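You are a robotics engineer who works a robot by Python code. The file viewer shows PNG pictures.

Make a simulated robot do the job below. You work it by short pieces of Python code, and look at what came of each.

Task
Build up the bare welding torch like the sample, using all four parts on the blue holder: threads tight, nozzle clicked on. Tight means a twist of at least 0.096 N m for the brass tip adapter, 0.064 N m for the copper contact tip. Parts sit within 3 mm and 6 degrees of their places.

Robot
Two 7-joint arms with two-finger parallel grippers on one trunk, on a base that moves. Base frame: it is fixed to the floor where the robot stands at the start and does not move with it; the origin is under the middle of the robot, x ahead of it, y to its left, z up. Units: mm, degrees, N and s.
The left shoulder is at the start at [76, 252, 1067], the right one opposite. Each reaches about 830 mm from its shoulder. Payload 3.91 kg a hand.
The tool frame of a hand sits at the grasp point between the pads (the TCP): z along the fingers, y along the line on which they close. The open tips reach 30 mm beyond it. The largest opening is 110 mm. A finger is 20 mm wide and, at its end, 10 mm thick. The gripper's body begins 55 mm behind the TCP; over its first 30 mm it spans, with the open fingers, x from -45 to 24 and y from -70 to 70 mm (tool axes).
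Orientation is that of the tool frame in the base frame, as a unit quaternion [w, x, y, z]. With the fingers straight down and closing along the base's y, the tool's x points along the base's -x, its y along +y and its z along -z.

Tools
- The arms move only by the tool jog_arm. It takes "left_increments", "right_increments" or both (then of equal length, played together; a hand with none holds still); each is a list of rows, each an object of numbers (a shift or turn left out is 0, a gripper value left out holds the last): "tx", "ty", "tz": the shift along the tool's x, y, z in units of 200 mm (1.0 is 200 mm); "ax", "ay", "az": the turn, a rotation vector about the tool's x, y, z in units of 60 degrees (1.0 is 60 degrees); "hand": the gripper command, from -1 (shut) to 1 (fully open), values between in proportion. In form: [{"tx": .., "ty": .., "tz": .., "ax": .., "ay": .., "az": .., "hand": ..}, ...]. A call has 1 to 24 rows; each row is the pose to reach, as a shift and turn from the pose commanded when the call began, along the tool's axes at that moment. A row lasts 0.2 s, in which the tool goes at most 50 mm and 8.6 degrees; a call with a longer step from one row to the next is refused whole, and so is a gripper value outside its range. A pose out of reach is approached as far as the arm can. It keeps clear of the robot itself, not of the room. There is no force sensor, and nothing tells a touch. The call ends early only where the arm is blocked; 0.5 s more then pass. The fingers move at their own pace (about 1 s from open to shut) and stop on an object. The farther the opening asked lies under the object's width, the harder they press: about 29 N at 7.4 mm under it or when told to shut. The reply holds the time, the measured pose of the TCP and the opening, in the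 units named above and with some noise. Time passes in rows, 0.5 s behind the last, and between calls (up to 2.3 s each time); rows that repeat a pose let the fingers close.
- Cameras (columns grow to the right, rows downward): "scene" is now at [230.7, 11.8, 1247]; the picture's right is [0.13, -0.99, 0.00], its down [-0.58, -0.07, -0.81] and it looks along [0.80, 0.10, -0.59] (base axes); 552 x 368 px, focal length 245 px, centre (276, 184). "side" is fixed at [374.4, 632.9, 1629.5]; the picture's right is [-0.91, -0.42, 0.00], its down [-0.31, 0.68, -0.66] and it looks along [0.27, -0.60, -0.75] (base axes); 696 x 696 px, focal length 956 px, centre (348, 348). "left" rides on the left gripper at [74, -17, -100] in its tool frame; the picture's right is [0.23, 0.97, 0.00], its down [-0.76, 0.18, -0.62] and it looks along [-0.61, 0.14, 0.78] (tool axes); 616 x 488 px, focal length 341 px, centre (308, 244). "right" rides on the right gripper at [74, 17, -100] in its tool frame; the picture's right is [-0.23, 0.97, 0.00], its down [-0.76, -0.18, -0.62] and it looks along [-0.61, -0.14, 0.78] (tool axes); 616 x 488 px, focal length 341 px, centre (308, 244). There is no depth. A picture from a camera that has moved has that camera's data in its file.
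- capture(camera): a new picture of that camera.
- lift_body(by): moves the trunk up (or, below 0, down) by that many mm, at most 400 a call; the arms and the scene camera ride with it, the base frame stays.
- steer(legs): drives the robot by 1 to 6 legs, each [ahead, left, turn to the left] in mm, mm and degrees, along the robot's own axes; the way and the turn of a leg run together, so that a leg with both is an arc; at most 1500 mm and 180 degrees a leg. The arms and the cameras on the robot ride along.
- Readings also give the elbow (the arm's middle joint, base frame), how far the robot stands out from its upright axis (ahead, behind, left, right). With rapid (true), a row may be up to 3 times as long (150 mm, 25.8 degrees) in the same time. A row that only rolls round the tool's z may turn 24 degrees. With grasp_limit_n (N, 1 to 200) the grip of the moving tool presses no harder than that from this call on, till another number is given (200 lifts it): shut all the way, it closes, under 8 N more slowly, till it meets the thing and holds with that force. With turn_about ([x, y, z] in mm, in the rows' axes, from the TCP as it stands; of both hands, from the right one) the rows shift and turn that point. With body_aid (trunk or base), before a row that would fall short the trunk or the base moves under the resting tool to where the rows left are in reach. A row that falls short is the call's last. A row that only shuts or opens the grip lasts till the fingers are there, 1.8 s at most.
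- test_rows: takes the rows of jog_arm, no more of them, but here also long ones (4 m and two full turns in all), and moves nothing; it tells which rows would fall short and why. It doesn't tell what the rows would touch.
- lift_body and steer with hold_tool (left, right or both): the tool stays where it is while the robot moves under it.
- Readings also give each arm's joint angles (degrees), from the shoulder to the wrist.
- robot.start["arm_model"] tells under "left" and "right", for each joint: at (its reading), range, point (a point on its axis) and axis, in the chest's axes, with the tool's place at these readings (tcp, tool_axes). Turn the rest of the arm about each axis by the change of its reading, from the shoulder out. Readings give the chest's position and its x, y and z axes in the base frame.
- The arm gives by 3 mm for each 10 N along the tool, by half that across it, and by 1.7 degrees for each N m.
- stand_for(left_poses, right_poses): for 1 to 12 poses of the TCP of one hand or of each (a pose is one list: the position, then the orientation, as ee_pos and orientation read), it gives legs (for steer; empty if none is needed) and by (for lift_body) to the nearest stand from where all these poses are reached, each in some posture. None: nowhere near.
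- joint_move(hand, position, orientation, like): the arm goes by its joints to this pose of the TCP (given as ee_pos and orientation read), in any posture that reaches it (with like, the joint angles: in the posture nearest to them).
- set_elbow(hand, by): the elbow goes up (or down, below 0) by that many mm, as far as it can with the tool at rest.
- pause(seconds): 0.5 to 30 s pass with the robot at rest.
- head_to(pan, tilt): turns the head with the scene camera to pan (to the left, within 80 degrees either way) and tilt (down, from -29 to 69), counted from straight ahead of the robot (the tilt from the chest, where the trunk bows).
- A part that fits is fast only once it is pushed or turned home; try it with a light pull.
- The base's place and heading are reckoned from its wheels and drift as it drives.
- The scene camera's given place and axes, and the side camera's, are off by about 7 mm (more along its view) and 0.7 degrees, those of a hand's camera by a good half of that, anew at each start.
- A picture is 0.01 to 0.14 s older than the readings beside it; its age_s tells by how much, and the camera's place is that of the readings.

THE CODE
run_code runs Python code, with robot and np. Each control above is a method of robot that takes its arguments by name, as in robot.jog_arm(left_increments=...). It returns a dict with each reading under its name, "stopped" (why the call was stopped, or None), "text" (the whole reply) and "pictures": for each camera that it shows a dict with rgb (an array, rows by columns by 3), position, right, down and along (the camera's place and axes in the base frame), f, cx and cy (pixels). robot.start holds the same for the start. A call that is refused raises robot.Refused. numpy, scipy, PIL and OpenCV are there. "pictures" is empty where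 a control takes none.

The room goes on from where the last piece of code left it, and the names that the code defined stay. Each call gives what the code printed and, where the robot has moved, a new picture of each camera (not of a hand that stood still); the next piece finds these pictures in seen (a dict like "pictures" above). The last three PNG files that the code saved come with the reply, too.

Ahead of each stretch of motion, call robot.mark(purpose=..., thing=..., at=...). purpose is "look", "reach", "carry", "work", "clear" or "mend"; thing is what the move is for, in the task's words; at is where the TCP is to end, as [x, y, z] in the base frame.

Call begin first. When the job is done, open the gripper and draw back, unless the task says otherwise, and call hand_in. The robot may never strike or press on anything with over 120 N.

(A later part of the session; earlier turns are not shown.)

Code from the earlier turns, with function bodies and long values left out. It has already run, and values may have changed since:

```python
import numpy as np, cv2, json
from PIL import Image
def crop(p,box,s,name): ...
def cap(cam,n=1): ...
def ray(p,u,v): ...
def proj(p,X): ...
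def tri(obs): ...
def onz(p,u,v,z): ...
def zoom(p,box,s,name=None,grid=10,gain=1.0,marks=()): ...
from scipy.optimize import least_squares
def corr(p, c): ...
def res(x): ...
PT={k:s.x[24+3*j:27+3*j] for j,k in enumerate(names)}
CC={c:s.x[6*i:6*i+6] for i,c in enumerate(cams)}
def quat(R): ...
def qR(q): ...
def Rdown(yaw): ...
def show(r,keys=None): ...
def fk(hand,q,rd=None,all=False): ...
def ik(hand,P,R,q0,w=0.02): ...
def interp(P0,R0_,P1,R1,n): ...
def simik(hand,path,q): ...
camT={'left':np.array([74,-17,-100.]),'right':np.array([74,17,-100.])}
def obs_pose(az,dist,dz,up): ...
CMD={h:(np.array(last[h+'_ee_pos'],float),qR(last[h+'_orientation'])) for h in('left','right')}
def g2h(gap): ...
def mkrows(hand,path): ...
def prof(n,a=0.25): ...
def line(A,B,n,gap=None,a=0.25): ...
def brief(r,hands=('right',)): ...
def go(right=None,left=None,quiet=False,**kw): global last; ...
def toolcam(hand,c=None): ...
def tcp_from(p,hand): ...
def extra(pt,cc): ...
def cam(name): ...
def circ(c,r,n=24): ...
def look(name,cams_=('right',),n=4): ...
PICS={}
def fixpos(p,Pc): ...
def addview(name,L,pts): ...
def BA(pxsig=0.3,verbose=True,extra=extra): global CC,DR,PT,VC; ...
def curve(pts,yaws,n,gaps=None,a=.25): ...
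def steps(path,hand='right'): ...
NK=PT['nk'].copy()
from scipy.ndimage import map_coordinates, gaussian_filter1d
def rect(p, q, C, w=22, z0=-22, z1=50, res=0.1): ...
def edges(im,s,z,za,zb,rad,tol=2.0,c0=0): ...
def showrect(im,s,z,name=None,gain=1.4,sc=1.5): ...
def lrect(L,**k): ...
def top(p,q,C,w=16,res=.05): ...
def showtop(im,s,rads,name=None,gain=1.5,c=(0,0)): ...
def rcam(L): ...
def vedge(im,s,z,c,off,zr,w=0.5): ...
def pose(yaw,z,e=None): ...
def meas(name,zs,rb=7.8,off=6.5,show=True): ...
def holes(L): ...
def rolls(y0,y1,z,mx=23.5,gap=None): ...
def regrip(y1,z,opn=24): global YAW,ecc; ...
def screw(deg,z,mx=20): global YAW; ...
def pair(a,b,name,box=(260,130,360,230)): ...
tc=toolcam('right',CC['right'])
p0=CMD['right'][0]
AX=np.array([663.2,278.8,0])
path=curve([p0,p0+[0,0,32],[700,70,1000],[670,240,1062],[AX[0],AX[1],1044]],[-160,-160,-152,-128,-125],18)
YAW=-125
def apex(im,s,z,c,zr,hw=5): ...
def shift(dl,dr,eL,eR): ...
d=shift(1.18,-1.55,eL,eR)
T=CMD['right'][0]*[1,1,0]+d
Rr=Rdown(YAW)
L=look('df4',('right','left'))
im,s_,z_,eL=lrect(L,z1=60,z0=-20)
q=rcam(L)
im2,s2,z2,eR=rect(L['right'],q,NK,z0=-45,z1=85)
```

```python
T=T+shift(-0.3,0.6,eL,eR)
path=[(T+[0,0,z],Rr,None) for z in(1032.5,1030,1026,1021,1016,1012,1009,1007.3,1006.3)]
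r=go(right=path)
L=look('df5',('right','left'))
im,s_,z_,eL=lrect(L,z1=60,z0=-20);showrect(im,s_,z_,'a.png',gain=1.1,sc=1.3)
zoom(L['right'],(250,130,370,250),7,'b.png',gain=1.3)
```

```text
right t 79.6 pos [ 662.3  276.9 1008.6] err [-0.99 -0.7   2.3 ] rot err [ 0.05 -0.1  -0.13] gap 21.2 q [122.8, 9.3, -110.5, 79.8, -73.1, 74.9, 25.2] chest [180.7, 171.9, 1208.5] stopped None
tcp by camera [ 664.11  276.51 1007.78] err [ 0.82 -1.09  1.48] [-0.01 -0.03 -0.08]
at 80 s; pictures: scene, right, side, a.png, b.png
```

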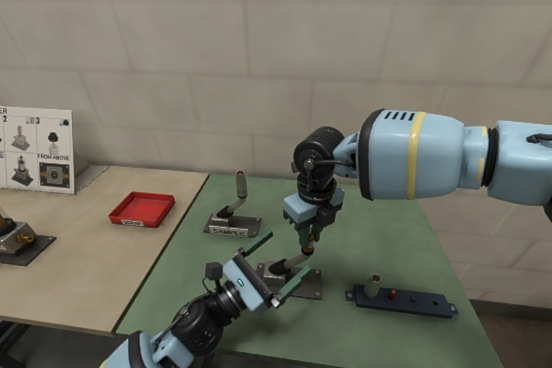

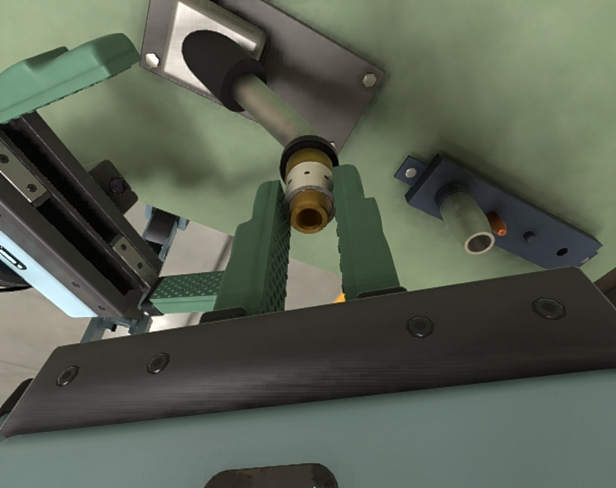

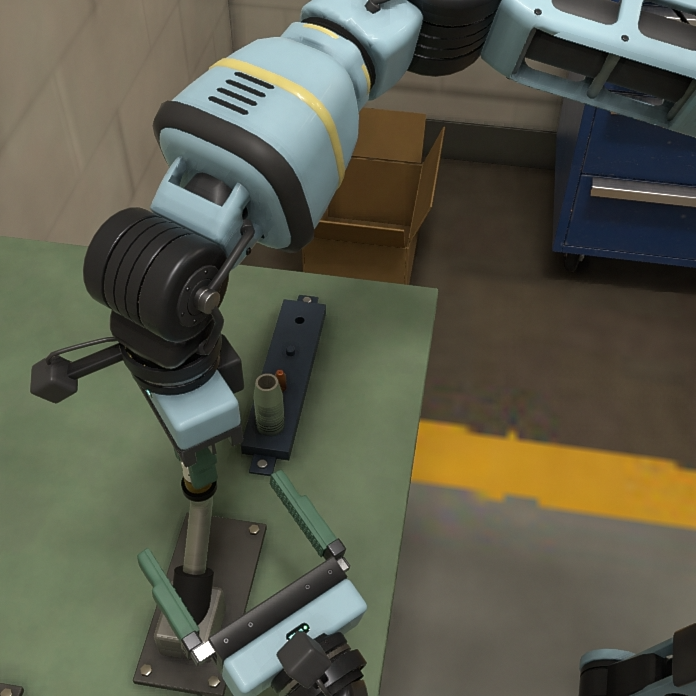

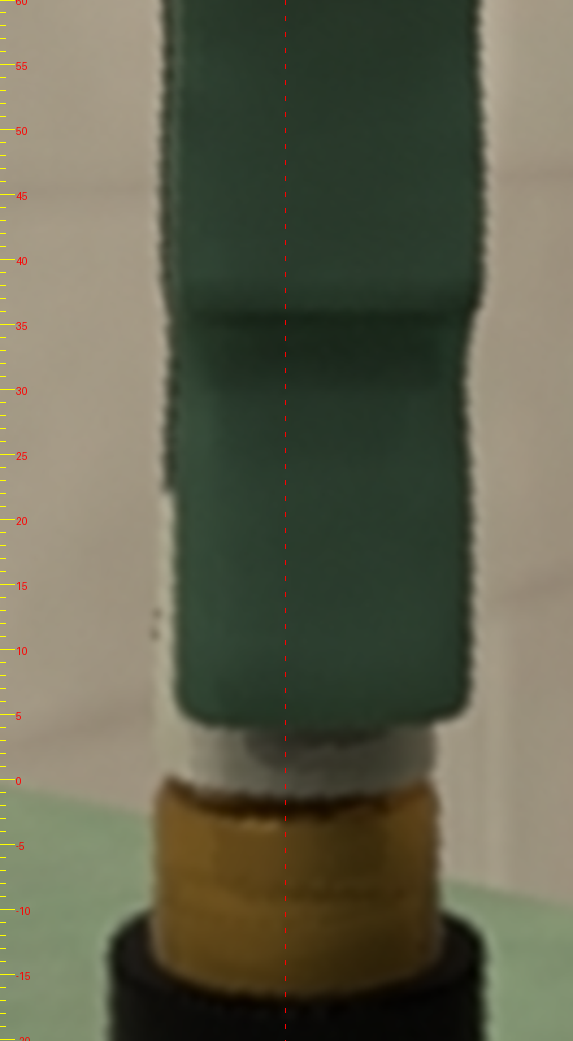

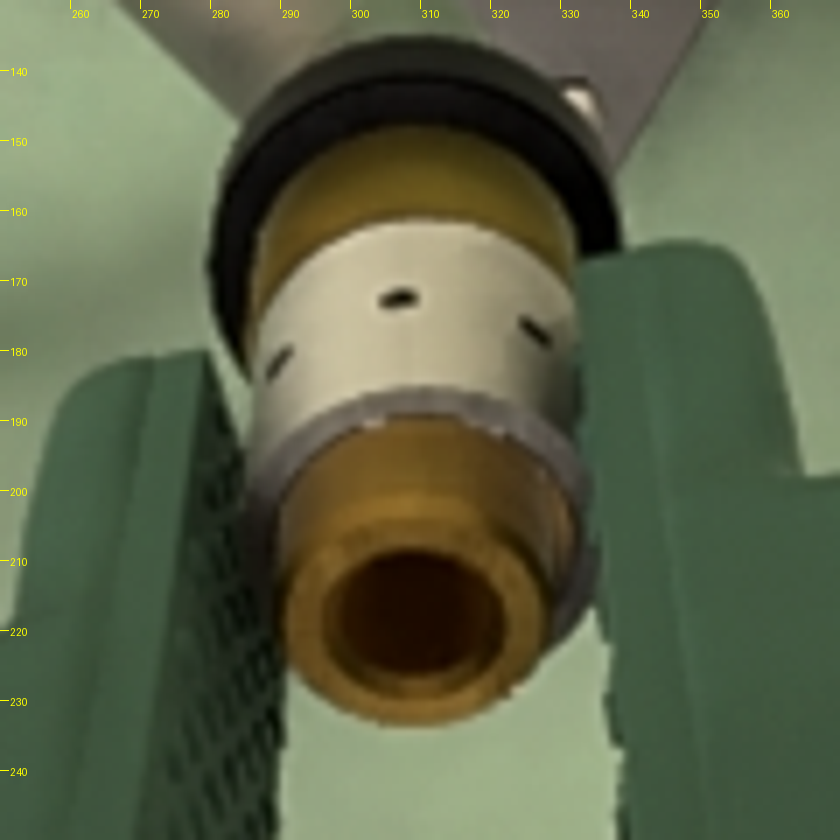

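```python
T=T+Rr@np.array([0,-0.4,0])
r=go(right=[(T+[0,0,z],Rr,None) for z in(1005.2,1004.2)])
L=look('df6',('right','left'))
im,s_,z_,eL=lrect(L,z1=40,z0=-20);showrect(im,s_,z_,'a.png',gain=1.3,sc=1.5)
pair('df5','df6','b.png',box=(260,130,360,230))
```

```text
right t 80.1 pos [ 664.5  276.7 1007.4] err [ 1.54 -1.13  3.2 ] rot err [ 0.05 -0.1  -0.23] gap 21.2 q [122.7, 9.3, -110.5, 79.9, -73.3, 74.8, 25.5] chest [180.9, 171.8, 1208.5] stopped None
tcp by camera [ 662.19  276.53 1006.12] err [-0.77 -1.3   1.92] [ 0.03 -0.05 -0.15]
at 80 s; pictures: scene, side, a.png, b.png
```

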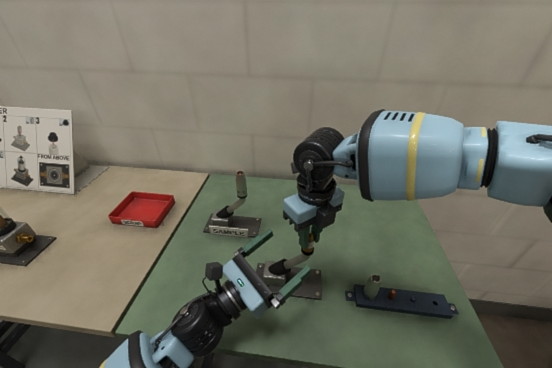

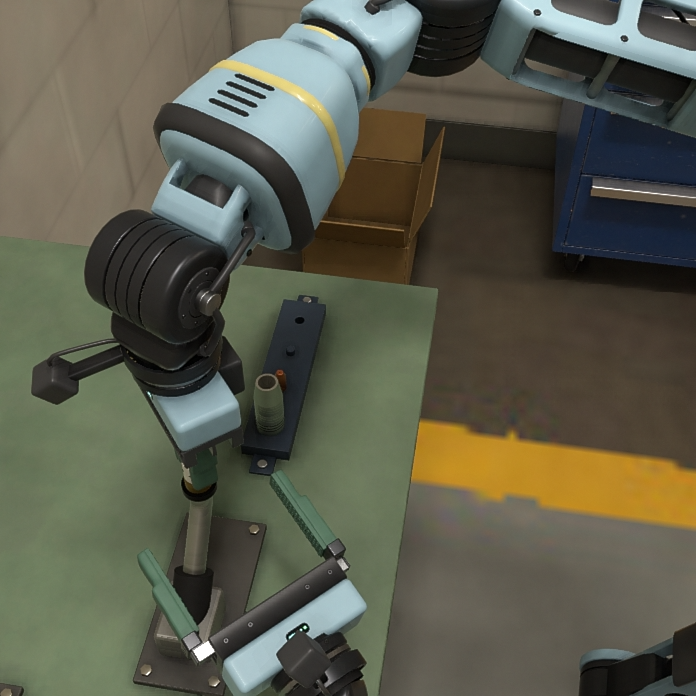

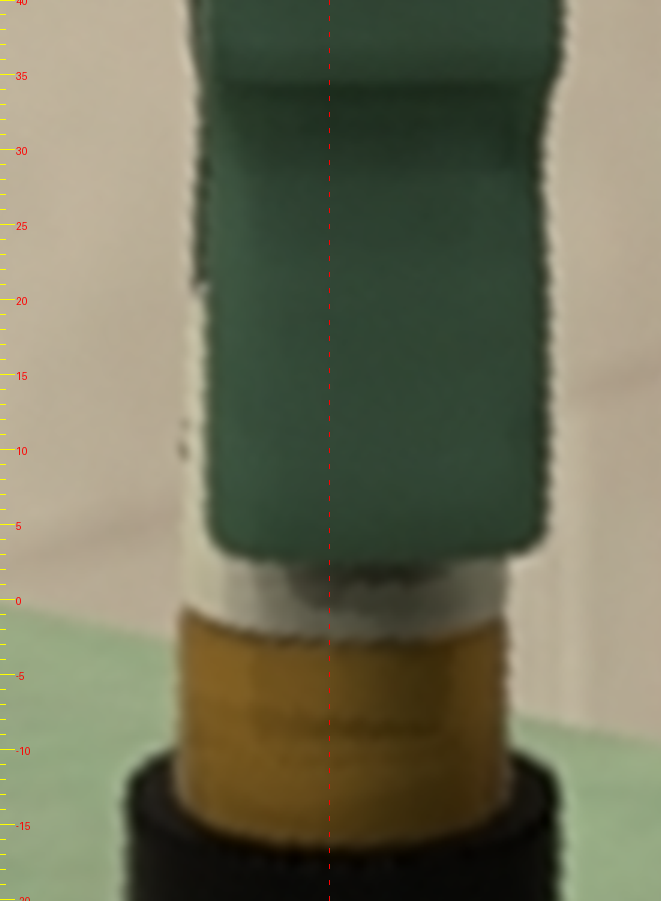

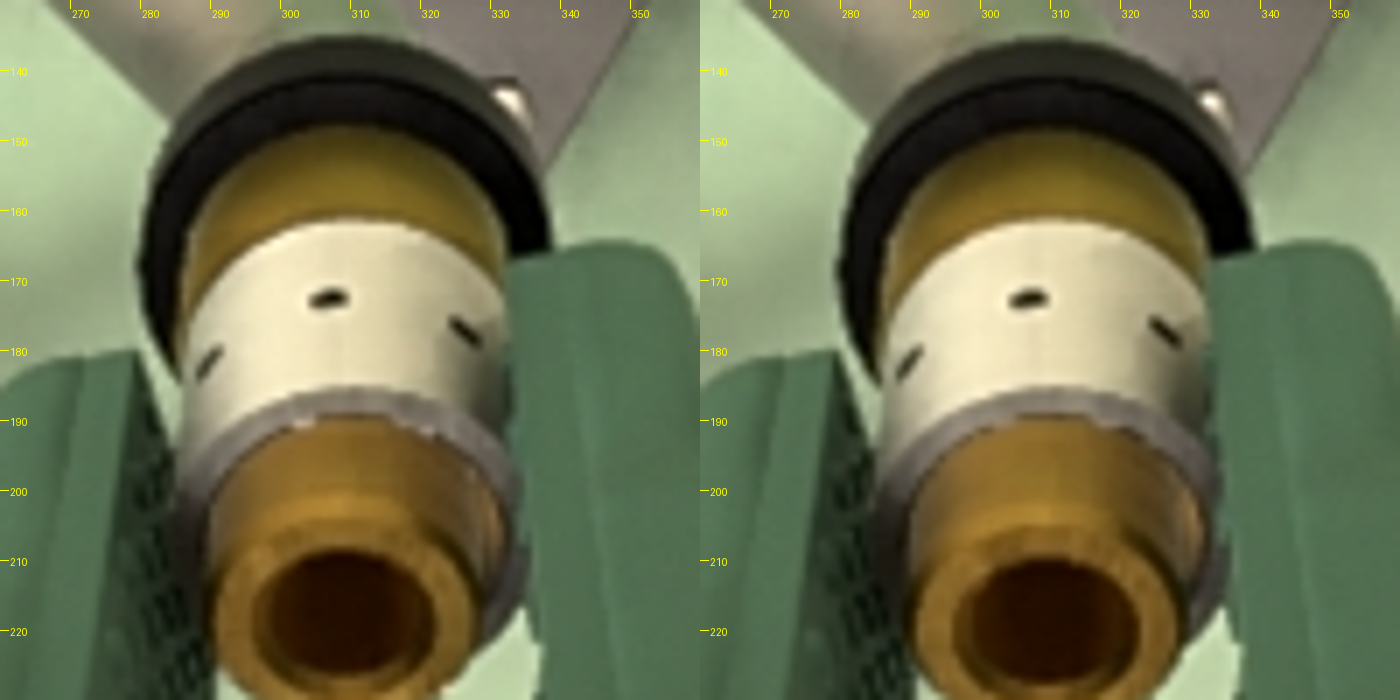

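```python
p0=CMD['right'][0];TP=PT['tp']
robot.mark(purpose='clear',thing='white gas diffuser',at=[663,278,1042])
r=go(right=[(p0,Rr,34),(p0+[0,0,8],Rr,None),(p0+[0,0,24],Rdown(YAW+2),None),(p0+[0,0,38],Rdown(YAW+6),None)],quiet=True,grasp_limit_n=200);YAW+=6
p0=CMD['right'][0]
path=curve([p0,[669,235,1044],[692,100,985],[TP[0],TP[1],925],[TP[0],TP[1],894]],[YAW,YAW+15,-56,-46,-45],17,gaps=[34,34,22,22,22],a=.2);YAW=-45
print(steps(path))
robot.mark(purpose='reach',thing='copper contact tip',at=[float(TP[0]),float(TP[1]),872])
r=go(right=path)
L=look('tp1',('right','left'))
q=rcam(L);zoom(L['right'],(250,130,370,230),9,'a.png',gain=1.5,marks=[proj(q,TP)]);print(proj(q,TP))
im,s_,z_,eL=lrect(L,z1=40,z0=-20);showrect(im,s_,z_,'b.png',gain=1.3,sc=1.5)
```

```text
(np.float64(27.6), np.float64(8.9))
Traceback (most recent call last):
  File "code40", line 9, in <module>
    r=go(right=path)
  File "code11", line 27, in go
    r=robot.jog_arm(**a,**kw);last=r
Refused: row 7 steps farther than a row can; nothing moved
at 82 s; pictures: scene, right, side
```

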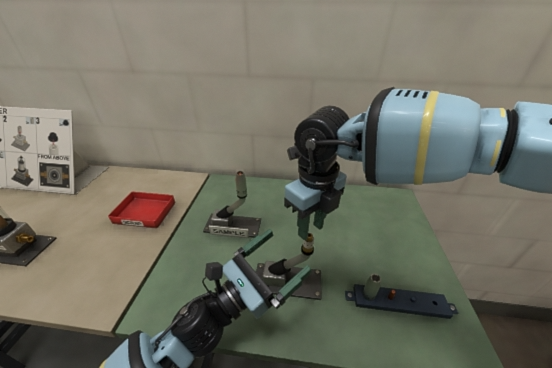

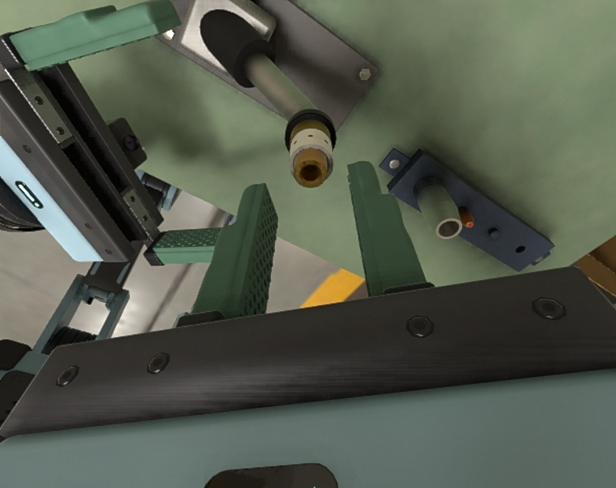

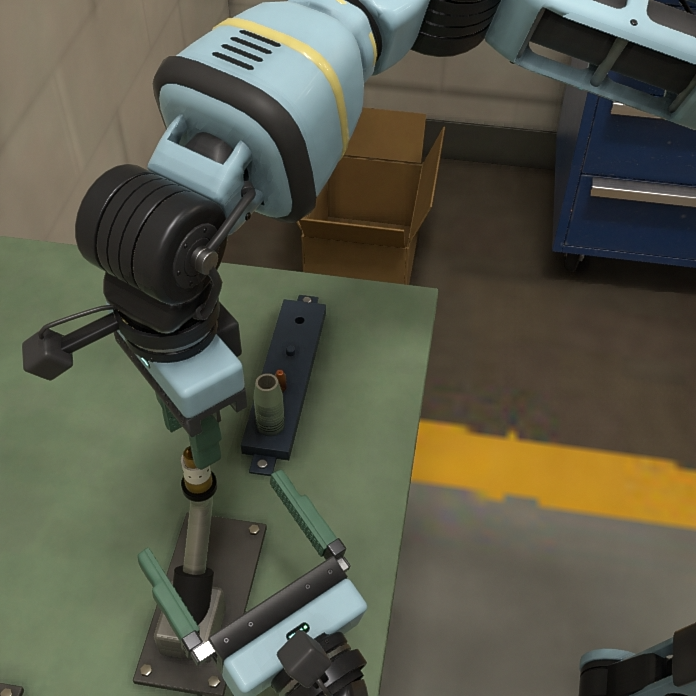

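```python
path=curve([p0,[669,235,1044],[692,100,985],[TP[0],TP[1],925],[TP[0],TP[1],894]],[-119,-102,-58,-46,-45],18,gaps=[34,34,22,22,22],a=.2);YAW=-45
print(steps(path))
r=go(right=path)
L=look('tp1',('right','left'))
q=rcam(L);zoom(L['right'],(250,130,370,230),9,'a.png',gain=1.5,marks=[proj(q,TP)]);print(proj(q,TP))
im,s_,z_,eL=lrect(L,z1=40,z0=-20);showrect(im,s_,z_,'b.png',gain=1.3,sc=1.5)
```

```text
(np.float64(26.1), np.float64(7.4))
right t 85.5 pos [696.7  73.9 896.9] err [ 0.04 -1.71  2.9 ] rot err [ 0.09  0.21 -0.39] gap 22.4 q [111.2, 39.4, -113.8, 95.7, -90.3, 67.6, -64.3] chest [179.8, 171.1, 1210.8] stopped None
tcp by camera [696.15  73.93 895.16] err [-0.51 -1.68  1.16] [ 0.08  0.08 -0.38]
[311.00093568 188.73462667]
at 86 s; pictures: scene, right, side, a.png, b.png
```

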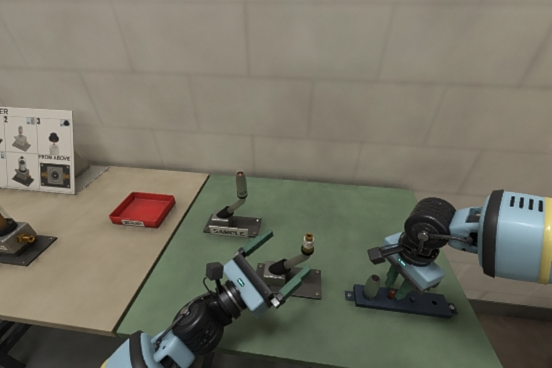

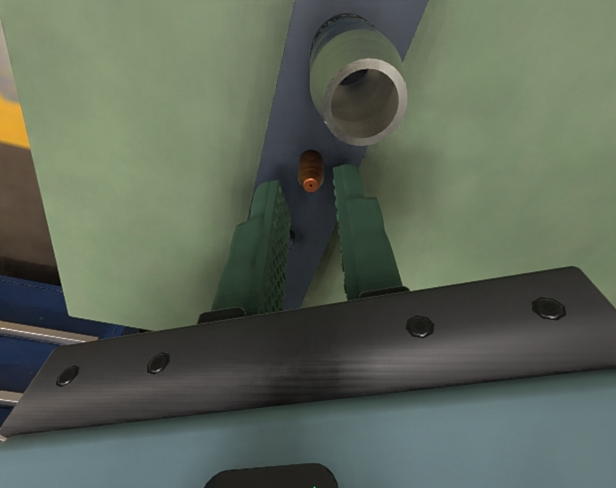

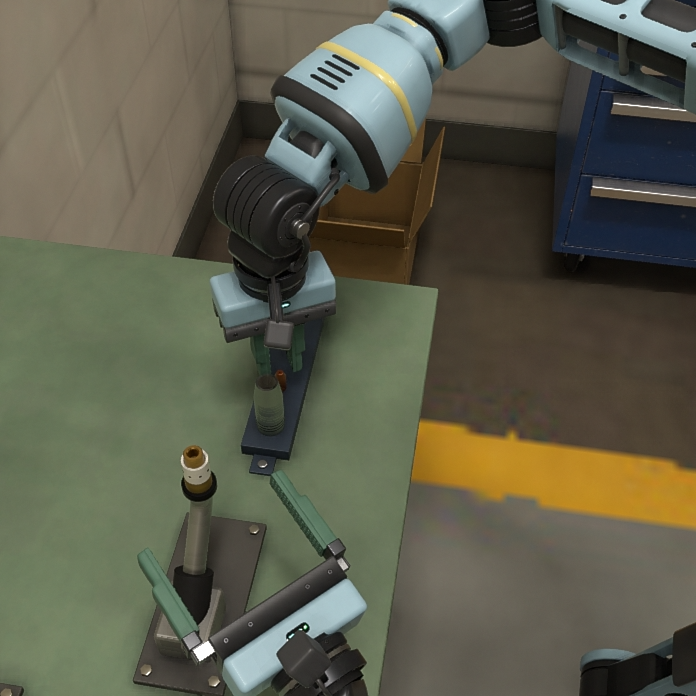

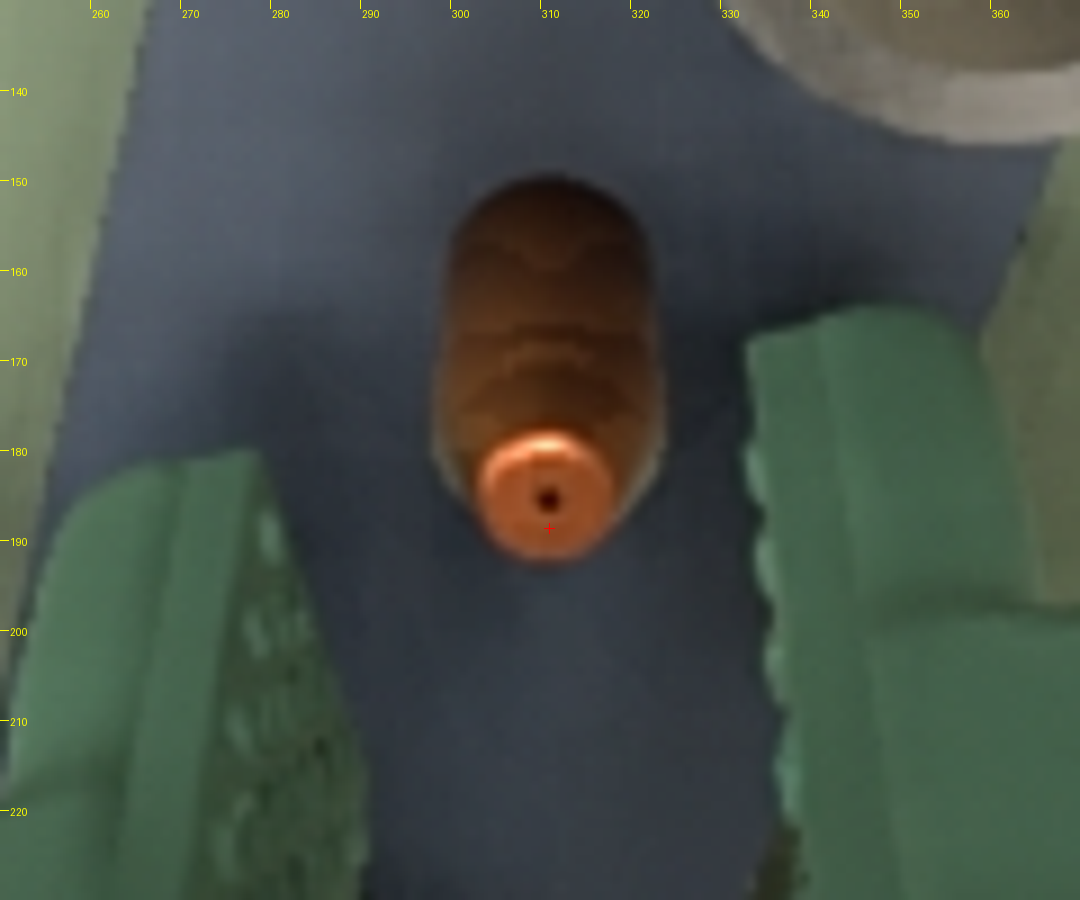

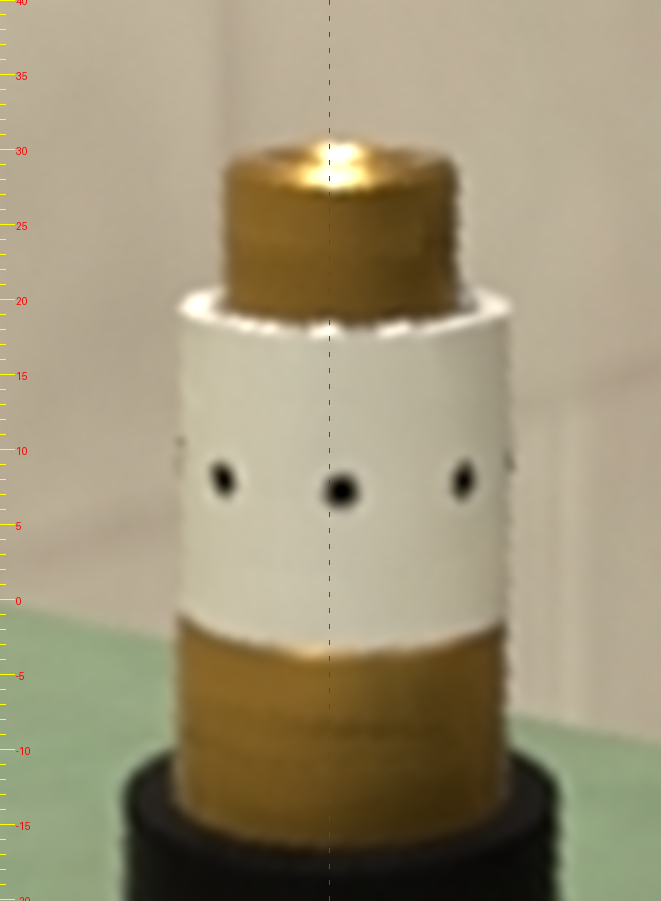

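```python
def fitcirc(p,q,C,r0,tol=1.5,angs=None):
    # circle on the level plane through C, from strongest radial edges
    pts=[];c=np.array(C,float)
    for it in range(3):
        pts=[]
        for a in np.radians(np.arange(0,360,6) if angs is None else angs):
            rr=np.arange(r0-tol,r0+tol,.03);X=c+rr[:,None]*np.array([np.cos(a),np.sin(a),0]);uv=proj(q,X)
            pr=np.stack([map_coordinates(p['f32'][...,k],[uv[:,1]-.5,uv[:,0]-.5],order=3,mode='nearest') for k in range(3)],-1)
            g=np.linalg.norm(gaussian_filter1d(pr,4,axis=0,order=1),axis=1);pts.append(X[np.argmax(g)][:2])
        pts=np.array(pts);s=least_squares(lambda x:np.linalg.norm(pts-x[:2],axis=1)-x[2],[c[0],c[1],r0],loss='soft_l1',f_scale=.1);c[:2]=s.x[:2];r0=s.x[2];tol=min(tol,1.)
    return c,r0,np.median(abs(s.fun))
for n in('df1','tp1'):
    q=rcam(PICS[n]);c,r0,e=fitcirc(PICS[n]['right'],q,PT['nz'],10.9,1.6);print(n,c.round(2),round(r0,2),round(e,2),proj(q,c).round(2))
uvn=proj(q,c)
def f(t):
    qq=dict(q);qq['position']=q['position']+t;return np.r_[(proj(qq,PT['tp'])-[310.9,185.4])/.4,(proj(qq,PT['nz'])-uvn)/.8,(t-[-.3,-1.1,1.5])/1.0]
s=least_squares(f,np.zeros(3));print(s.x.round(2),s.fun.round(1))
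Ptrue=q['position']+s.x-(q['position']-fixpos(L['right'],L['cmd'][0])['position'])-L['R']@camT['right'];print(Ptrue,L['R'].T@(PT['tp']-Ptrue))
t_,ts=top(L['right'],q,c);showtop(t_,ts,[r0],'a.png',gain=1.2)
```

```text
df1 [684.8  123.28 904.14] 9.91 0.28 [ 40.06 289.37]
tp1 [683.98 123.88 904.14] 9.69 0.23 [366.13 110.41]
[-0.33  0.16  2.77] [ 1.4  2.2 -1.5 -2.6 -0.   1.3  1.3]
[696.31554568  75.5405358  896.94724205] [-0.26720581  0.28975823 36.60694908]
at 86 s; pictures: a.png
```

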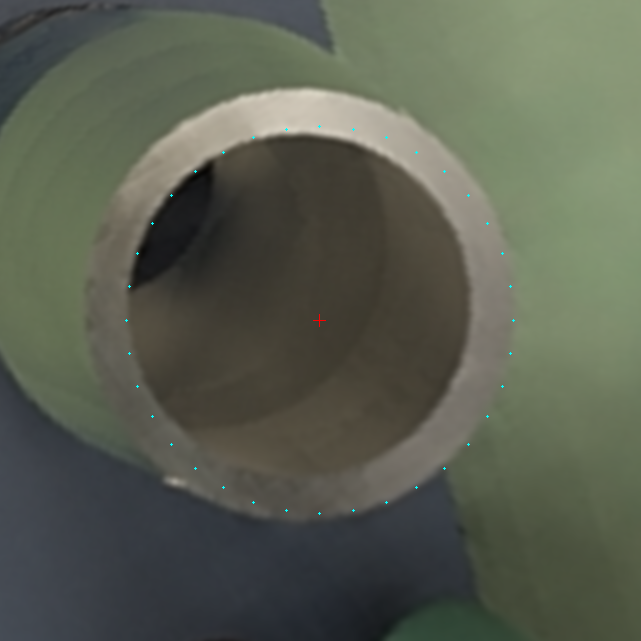

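```python
c,r0,e=fitcirc(L['right'],q,c+[-1,.8,0],8.5,.7);print(c.round(2),r0,e);uvn=proj(q,c)
q1=rcam(PICS['df1']);print(fitcirc(PICS['df1']['right'],q1,PT['nz'],8.6,.8))
s=least_squares(f,np.zeros(3));print(s.x.round(2),s.fun.round(1))
Ptrue=fixpos(L['right'],L['cmd'][0])['position']+s.x-L['R']@camT['right'];print(Ptrue,L['R'].T@(PT['tp']-Ptrue),'cmd',CMD['right'][0])
```

```text
[682.94 124.65 904.14] 8.562165821086174 0.023248409824823568
(array([683.47911464, 123.81725834, 904.14024482]), np.float64(8.671361503357645), np.float64(0.04138765878187467))
[ 0.43 -0.6   1.69] [-0.   0.   0.2 -0.   0.7  0.5  0.2]
[697.07206446  74.78574594 895.86613478] [ 0.80348557  0.28155117 35.52788748] cmd [696.66169502  75.60511581 894.        ]
at 86 s; pictures: none, as the robot has not moved
```

```python
Rr=Rdown(YAW);G=(CMD['right'][0]+Rr@np.array([.8,.28,0]),Rr);G[0][2]=870.3
r=go(right=line(CMD['right'],G,4)+[(G[0],G[1],None),(G[0],G[1],0)])
L=look('tp2');zoom(L['right'],(260,140,360,240),9,'a.png',gain=1.6)
```

```text
right t 87.1 pos [696.2  75.3 870.9] err [-0.09 -1.07  0.6 ] rot err [ 0.04  0.11 -0.39] gap 10.6 q [108.4, 38.2, -114.3, 94.0, -92.1, 65.4, -64.0] chest [179.7, 171.1, 1210.8] stopped None
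tcp by camera [695.    75.68 870.71] err [-1.29 -0.69  0.41] [ 0.02  0.1  -0.3 ]
at 87 s; pictures: scene, right, side, a.png
```

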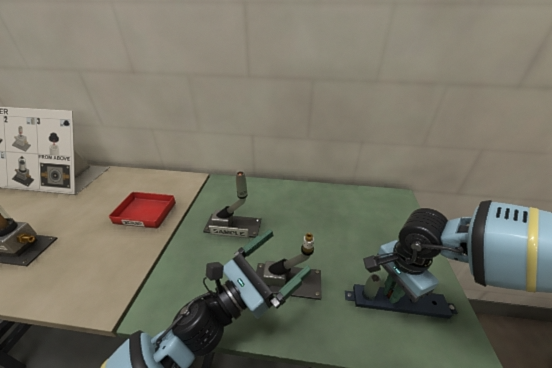

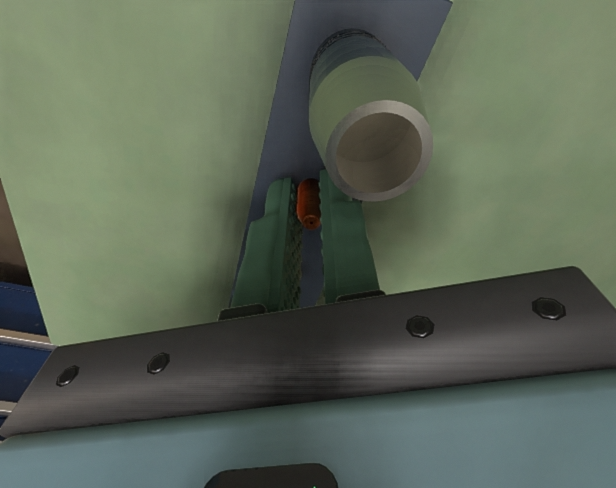

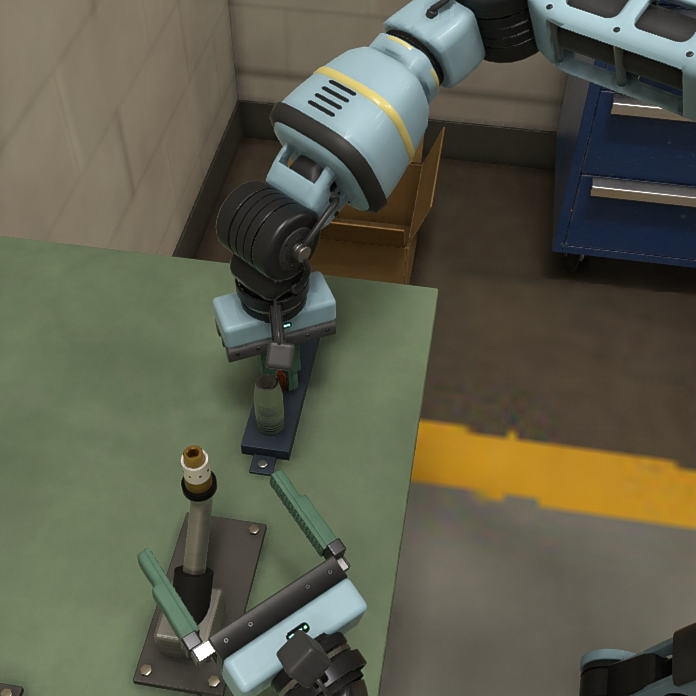

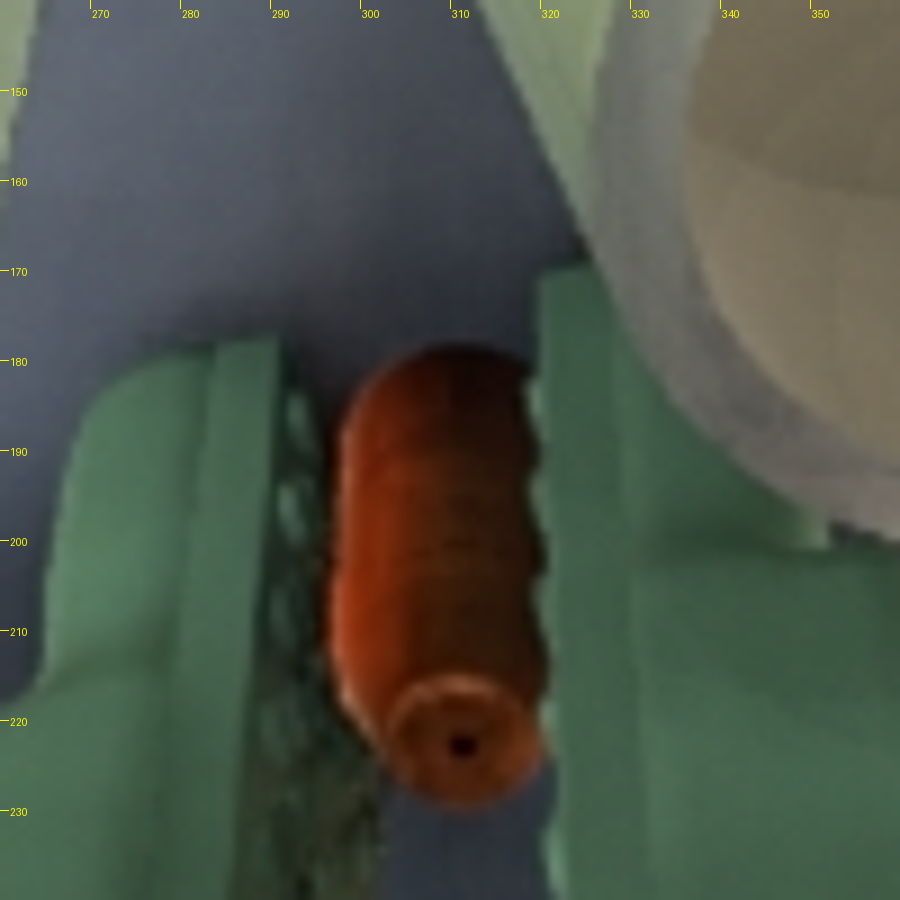

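```python
et=onz(tc,311.5,222.8,871.2-PT['tp'][2]);print('tip in tool',et.round(2))
p0=CMD['right'][0];ecc=np.array([et[0],0,0]);AX=np.array([663.1,278.6,0])
Pe=pose(55,1055)[0]
path=curve([p0,p0+[0,0,35],p0+[-1,5,100],[676,200,1070],Pe],[-45,-43,-15,38,55],21,a=.2);YAW=55
print(steps(path));print(np.array([p[0] for p in path]).round()[::2])
robot.mark(purpose='carry',thing='copper contact tip',at=[663.1,278.6,1039])
r=go(right=path)
L=look('tp3',('right','left'))
im,s_,z_,eL=lrect(L,z1=70,z0=-20);showrect(im,s_,z_,'a.png',gain=1.3,sc=1.3)
q=rcam(L);im2,s2,z2,eR=rect(L['right'],q,NK,z0=-45,z1=95);showrect(im2,s2,z2,'b.png',sc=1,gain=1.4);print(eR)
zoom(L['right'],(260,120,360,240),8,'c.png',gain=1.5)
```

```text
tip in tool [-2.25 -0.16 10.86]
(np.float64(26.5), np.float64(9.1))
[[ 696.   76.  874.]
 [ 696.   76.  891.]
 [ 696.   77.  921.]
 [ 696.   80.  956.]
 [ 694.   88.  989.]
 [ 689.  119. 1026.]
 [ 683.  160. 1057.]
 [ 676.  200. 1070.]
 [ 670.  234. 1069.]
 [ 664.  263. 1061.]
 [ 662.  277. 1055.]]
Traceback (most recent call last):
  File "code45", line 8, in <module>
    r=go(right=path)
  File "code11", line 27, in go
    r=robot.jog_arm(**a,**kw);last=r
Refused: row 7 steps farther than a row can; nothing moved
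at 87 s; pictures: scene, side
```

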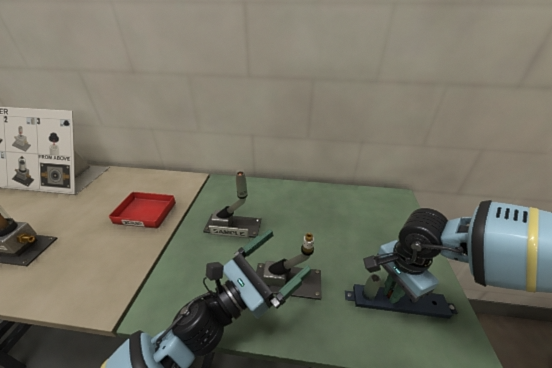

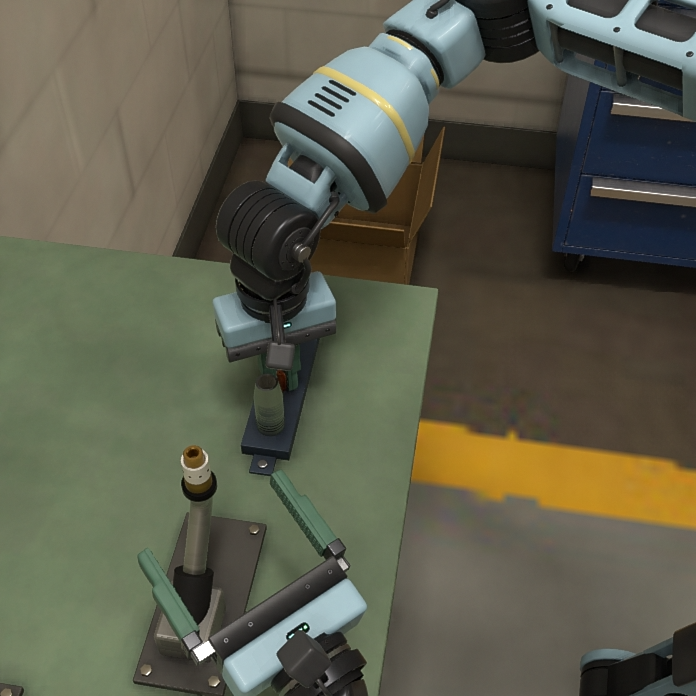

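```python
for x in(-2.25,-1.5,-1,0): print(x,proj(tc,[x+5.6,0,37.5]).round(1))
q=rcam(L);c,r0,e=fitcirc(L['right'],q,PT['nz'],8.5,1.2);print(c.round(2),r0,e)
path=curve([p0,p0+[0,0,35],p0+[-1,5,100],[676,200,1070],Pe],[-45,-41,-15,33,55],22,a=.2);YAW=55
print(steps(path))
r=go(right=path)
L=look('tp3',('right','left'))
im,s_,z_,eL=lrect(L,z1=70,z0=-20);showrect(im,s_,z_,'a.png',gain=1.3,sc=1.3)
q=rcam(L);im2,s2,z2,eR=rect(L['right'],q,NK,z0=-45,z1=95);showrect(im2,s2,z2,'b.png',sc=1,gain=1.4);print(eR)
zoom(L['right'],(260,120,360,240),8,'c.png',gain=1.5)
```

```text
-2.25 [309.  178.5]
-1.5 [308.6 177. ]
-1 [308.3 176. ]
0 [307.8 174.1]
[684.12 123.2  904.14] 8.809794162655724 0.016786548624299513
(np.float64(25.2), np.float64(7.6))
right t 92.0 pos [ 661.8  275.  1056. ] err [-0.01 -1.76  1.  ] rot err [ 0.31 -0.1  -0.23] gap 10.5 q [121.1, 11.7, -99.1, 80.3, -77.5, 85.2, -153.4] chest [180.7, 172.3, 1208.5] stopped None
tcp by camera [ 661.96  274.99 1056.34] err [ 0.15 -1.77  1.34] [ 0.31 -0.17 -0.22]
[ 0.6656404  -0.74627264  0.        ]
at 92 s; pictures: scene, right, side, a.png, b.png, c.png
```

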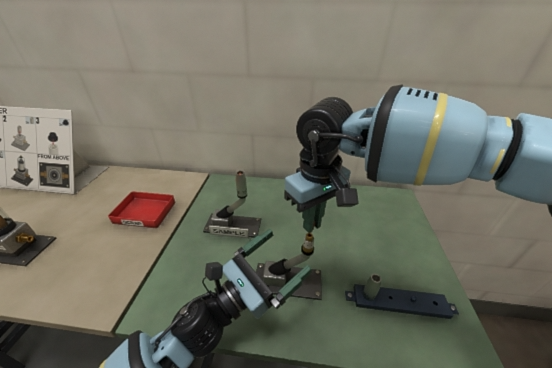

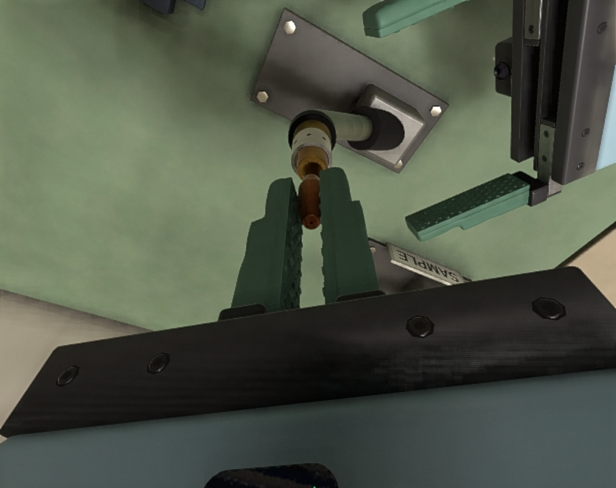

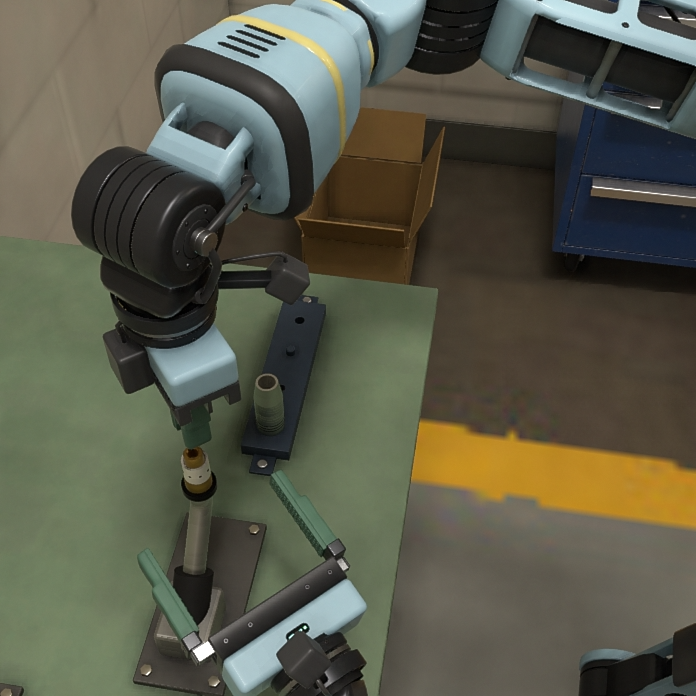

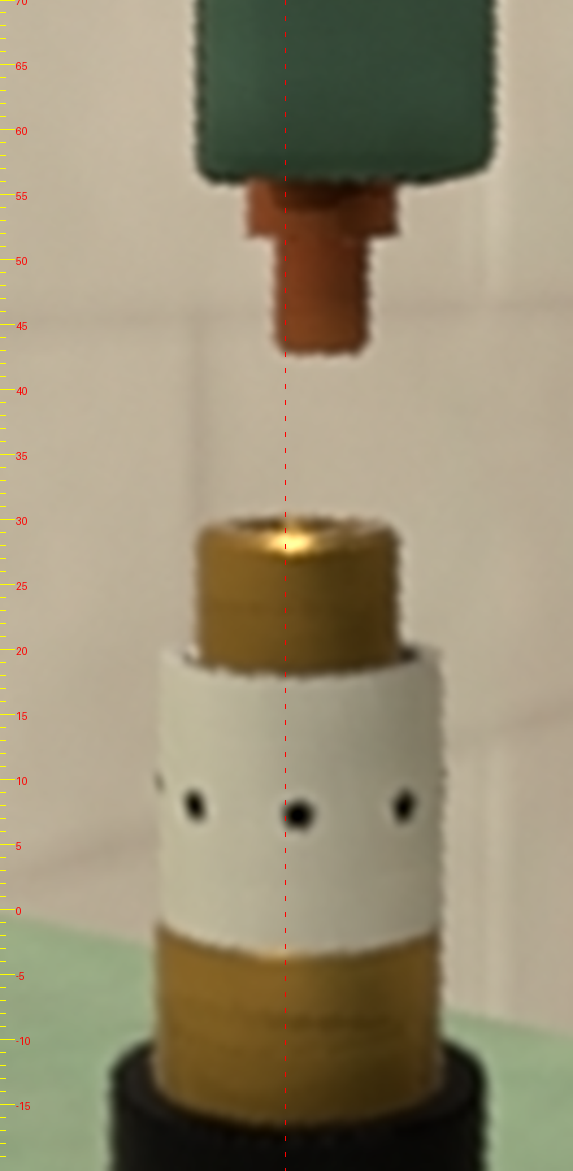

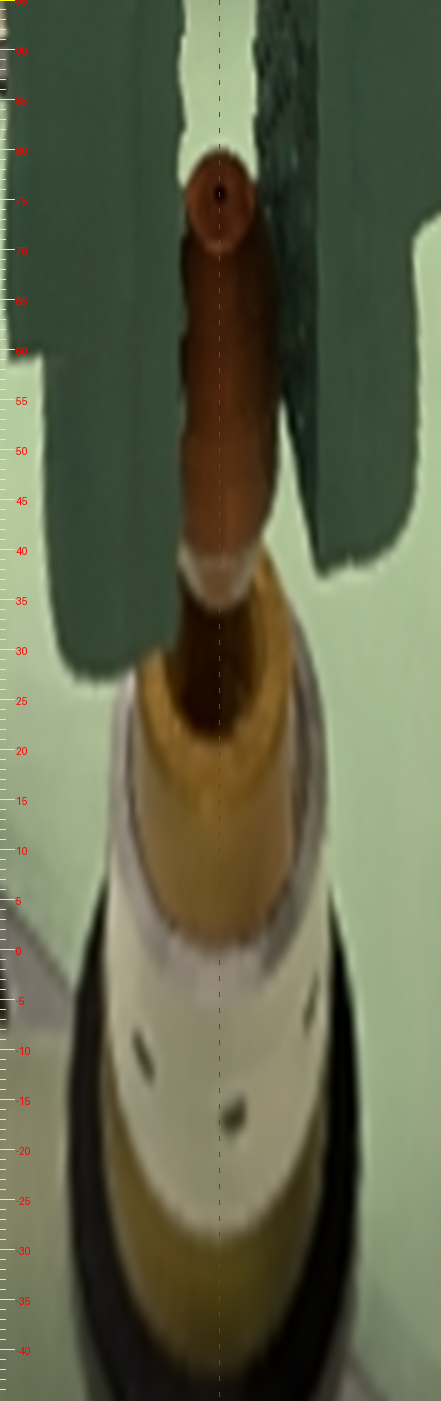

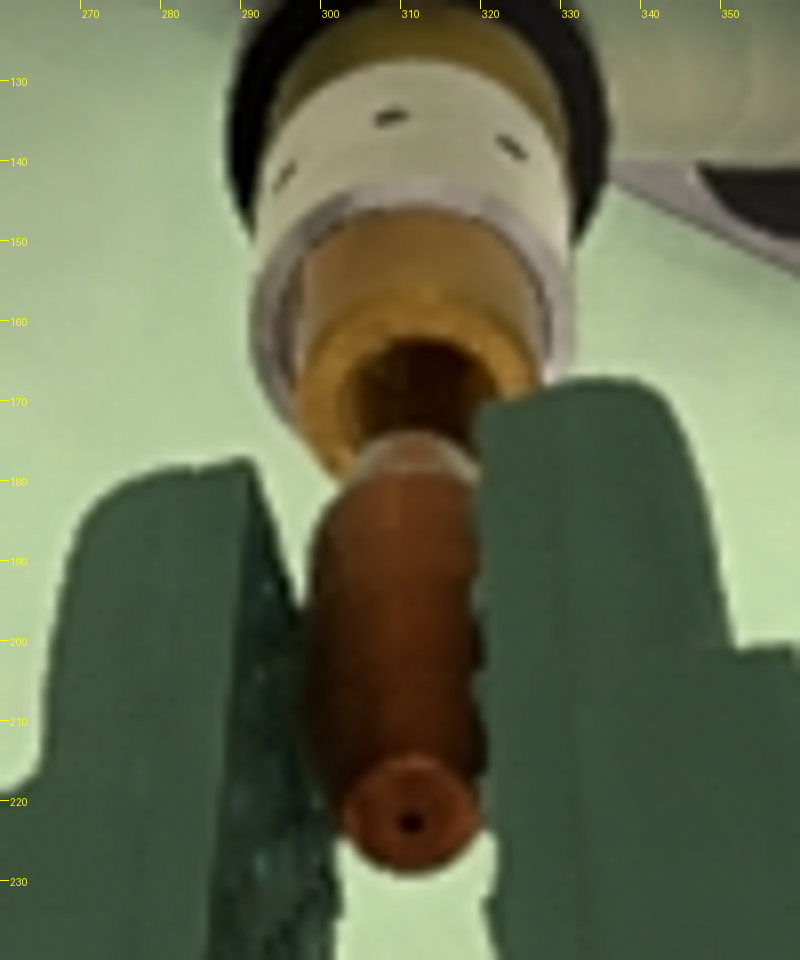

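```python
a=edges(im,s_,z_,22,27,7.7,c0=.8);b=edges(im,s_,z_,45,50,3.6,tol=1,c0=2.8);c=edges(im,s_,z_,52.7,54.8,5.7,tol=1,c0=2.8);fg=edges(im,s_,z_,60,68,11.4,c0=4.6)
print(a,b,c,fg, 'shoulder',vedge(im,s_,z_,2.8,4.7,(50,54),w=.3),'stud end',vedge(im,s_,z_,2.8,1,(41,45)),'adtop',vedge(im,s_,z_,a[0],5,(28.5,32)))
print('R ring',edges(im2,s2,z2,-22,-15,14.3),'stud apex',apex(im2,s2,z2,0,(32,38),2.5),'hole apex',apex(im2,s2,z2,-.5,(19,26),3),'brass apex',apex(im2,s2,z2,-.6,(-44,-33),6), 'adapter',edges(im2,s2,z2,22,27,7.7,tol=1,c0=-.5))
```

```text
(0.87, 15.54) (2.71, 7.19) (2.76, 11.53) (4.53, 23.11) shoulder [51.82 51.76] stud end [42.75 42.73] adtop [30.15 30.07]
R ring (-0.66, 29.19) stud apex (np.float64(-0.04), np.float64(34.04)) hole apex (np.float64(-0.82), np.float64(20.76)) brass apex (np.float64(-0.51), np.float64(-42.37)) adapter (-0.43, 15.84)
at 92 s; pictures: none, as the robot has not moved
```

```python
Rr=Rdown(55);T=CMD['right'][0]*[1,1,0]+shift(-1.75,-0.5,eL,eR)
r=go(right=[(T+[0,0,z],Rr,None) for z in(1053,1049.5,1046,1044.2)])
def tipview(name,zs,show=True):
    global im,s_,z_,im2,s2,z2,eR,q,L
    L=look(name,('right','left'))
    im,s_,z_,eL=lrect(L,z1=70,z0=-20)
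    ring=edges(im,s_,z_,-17,-14,14.3);rt=vedge(im,s_,z_,ring[0],12.8,(-13,-8)).mean()
    a=edges(im,s_,z_,22,27,7.7,c0=ring[0]);c=edges(im,s_,z_,zs+.8,zs+2.8,5.7,tol=1.3,c0=ring[0])
    sh=vedge(im,s_,z_,c[0],4.8,(zs-2,zs+2),w=.3)-(rt+10.7)
    print('ring',ring,rt.round(2),'adapter',a,'tip',c,'shoulder',sh)
    q=rcam(L);im2,s2,z2,eR=rect(L['right'],q,NK,z0=-45,z1=95)
    if show:
        I=Image.new('RGB',(1400,900));I.paste(showrect(im[50:650],s_,z_[50:650],gain=1.3,sc=1.5),(0,0));I.paste(zoom(L['right'],(265,125,355,237),8,gain=1.5),(670,0));I.save('a.png')
    return L
L=tipview('tp4',41)
print('stud',edges(im,s_,z_,34,39,3.6,tol=1,c0=.8),'end',vedge(im,s_,z_,.8,1,(30.8,34)))
print('R ring',edges(im2,s2,z2,-22,-15,14.3),'stud apex',apex(im2,s2,z2,-.5,(22,28),2.5),'tip top',edges(im2,s2,z2,63,67,3.4,tol=1,c0=-.5),'brass apex',apex(im2,s2,z2,-.6,(-44,-33),6), 'adapter',edges(im2,s2,z2,22,27,7.7,tol=1,c0=-.5))
showrect(im2,s2,z2,'b.png',sc=1,gain=1.4)
```

```text
right t 93.0 pos [ 661.9  277.  1045.2] err [-0.84 -1.26  1.  ] rot err [ 0.36  0.06 -0.23] gap 10.5 q [120.4, 11.2, -100.9, 79.9, -77.4, 83.3, -153.5] chest [181.1, 170.6, 1209.8] stopped None
tcp by camera [ 661.79  276.48 1045.44] err [-0.95 -1.77  1.24] [ 0.27  0.   -0.36]
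ring (0.74, 28.87) -10.35 adapter (0.69, 15.53) tip (0.92, 11.54) shoulder [41.07 41.  ]
stud (0.87, 7.2) end [32.33 32.26]
R ring (-0.09, 29.26) stud apex (np.float64(20.78), np.float64(24.32)) tip top (-0.68, 6.77) brass apex (np.float64(0.01), np.float64(-43.19)) adapter (-0.11, 16.37)
at 93 s; pictures: scene, right, side, a.png, b.png
```

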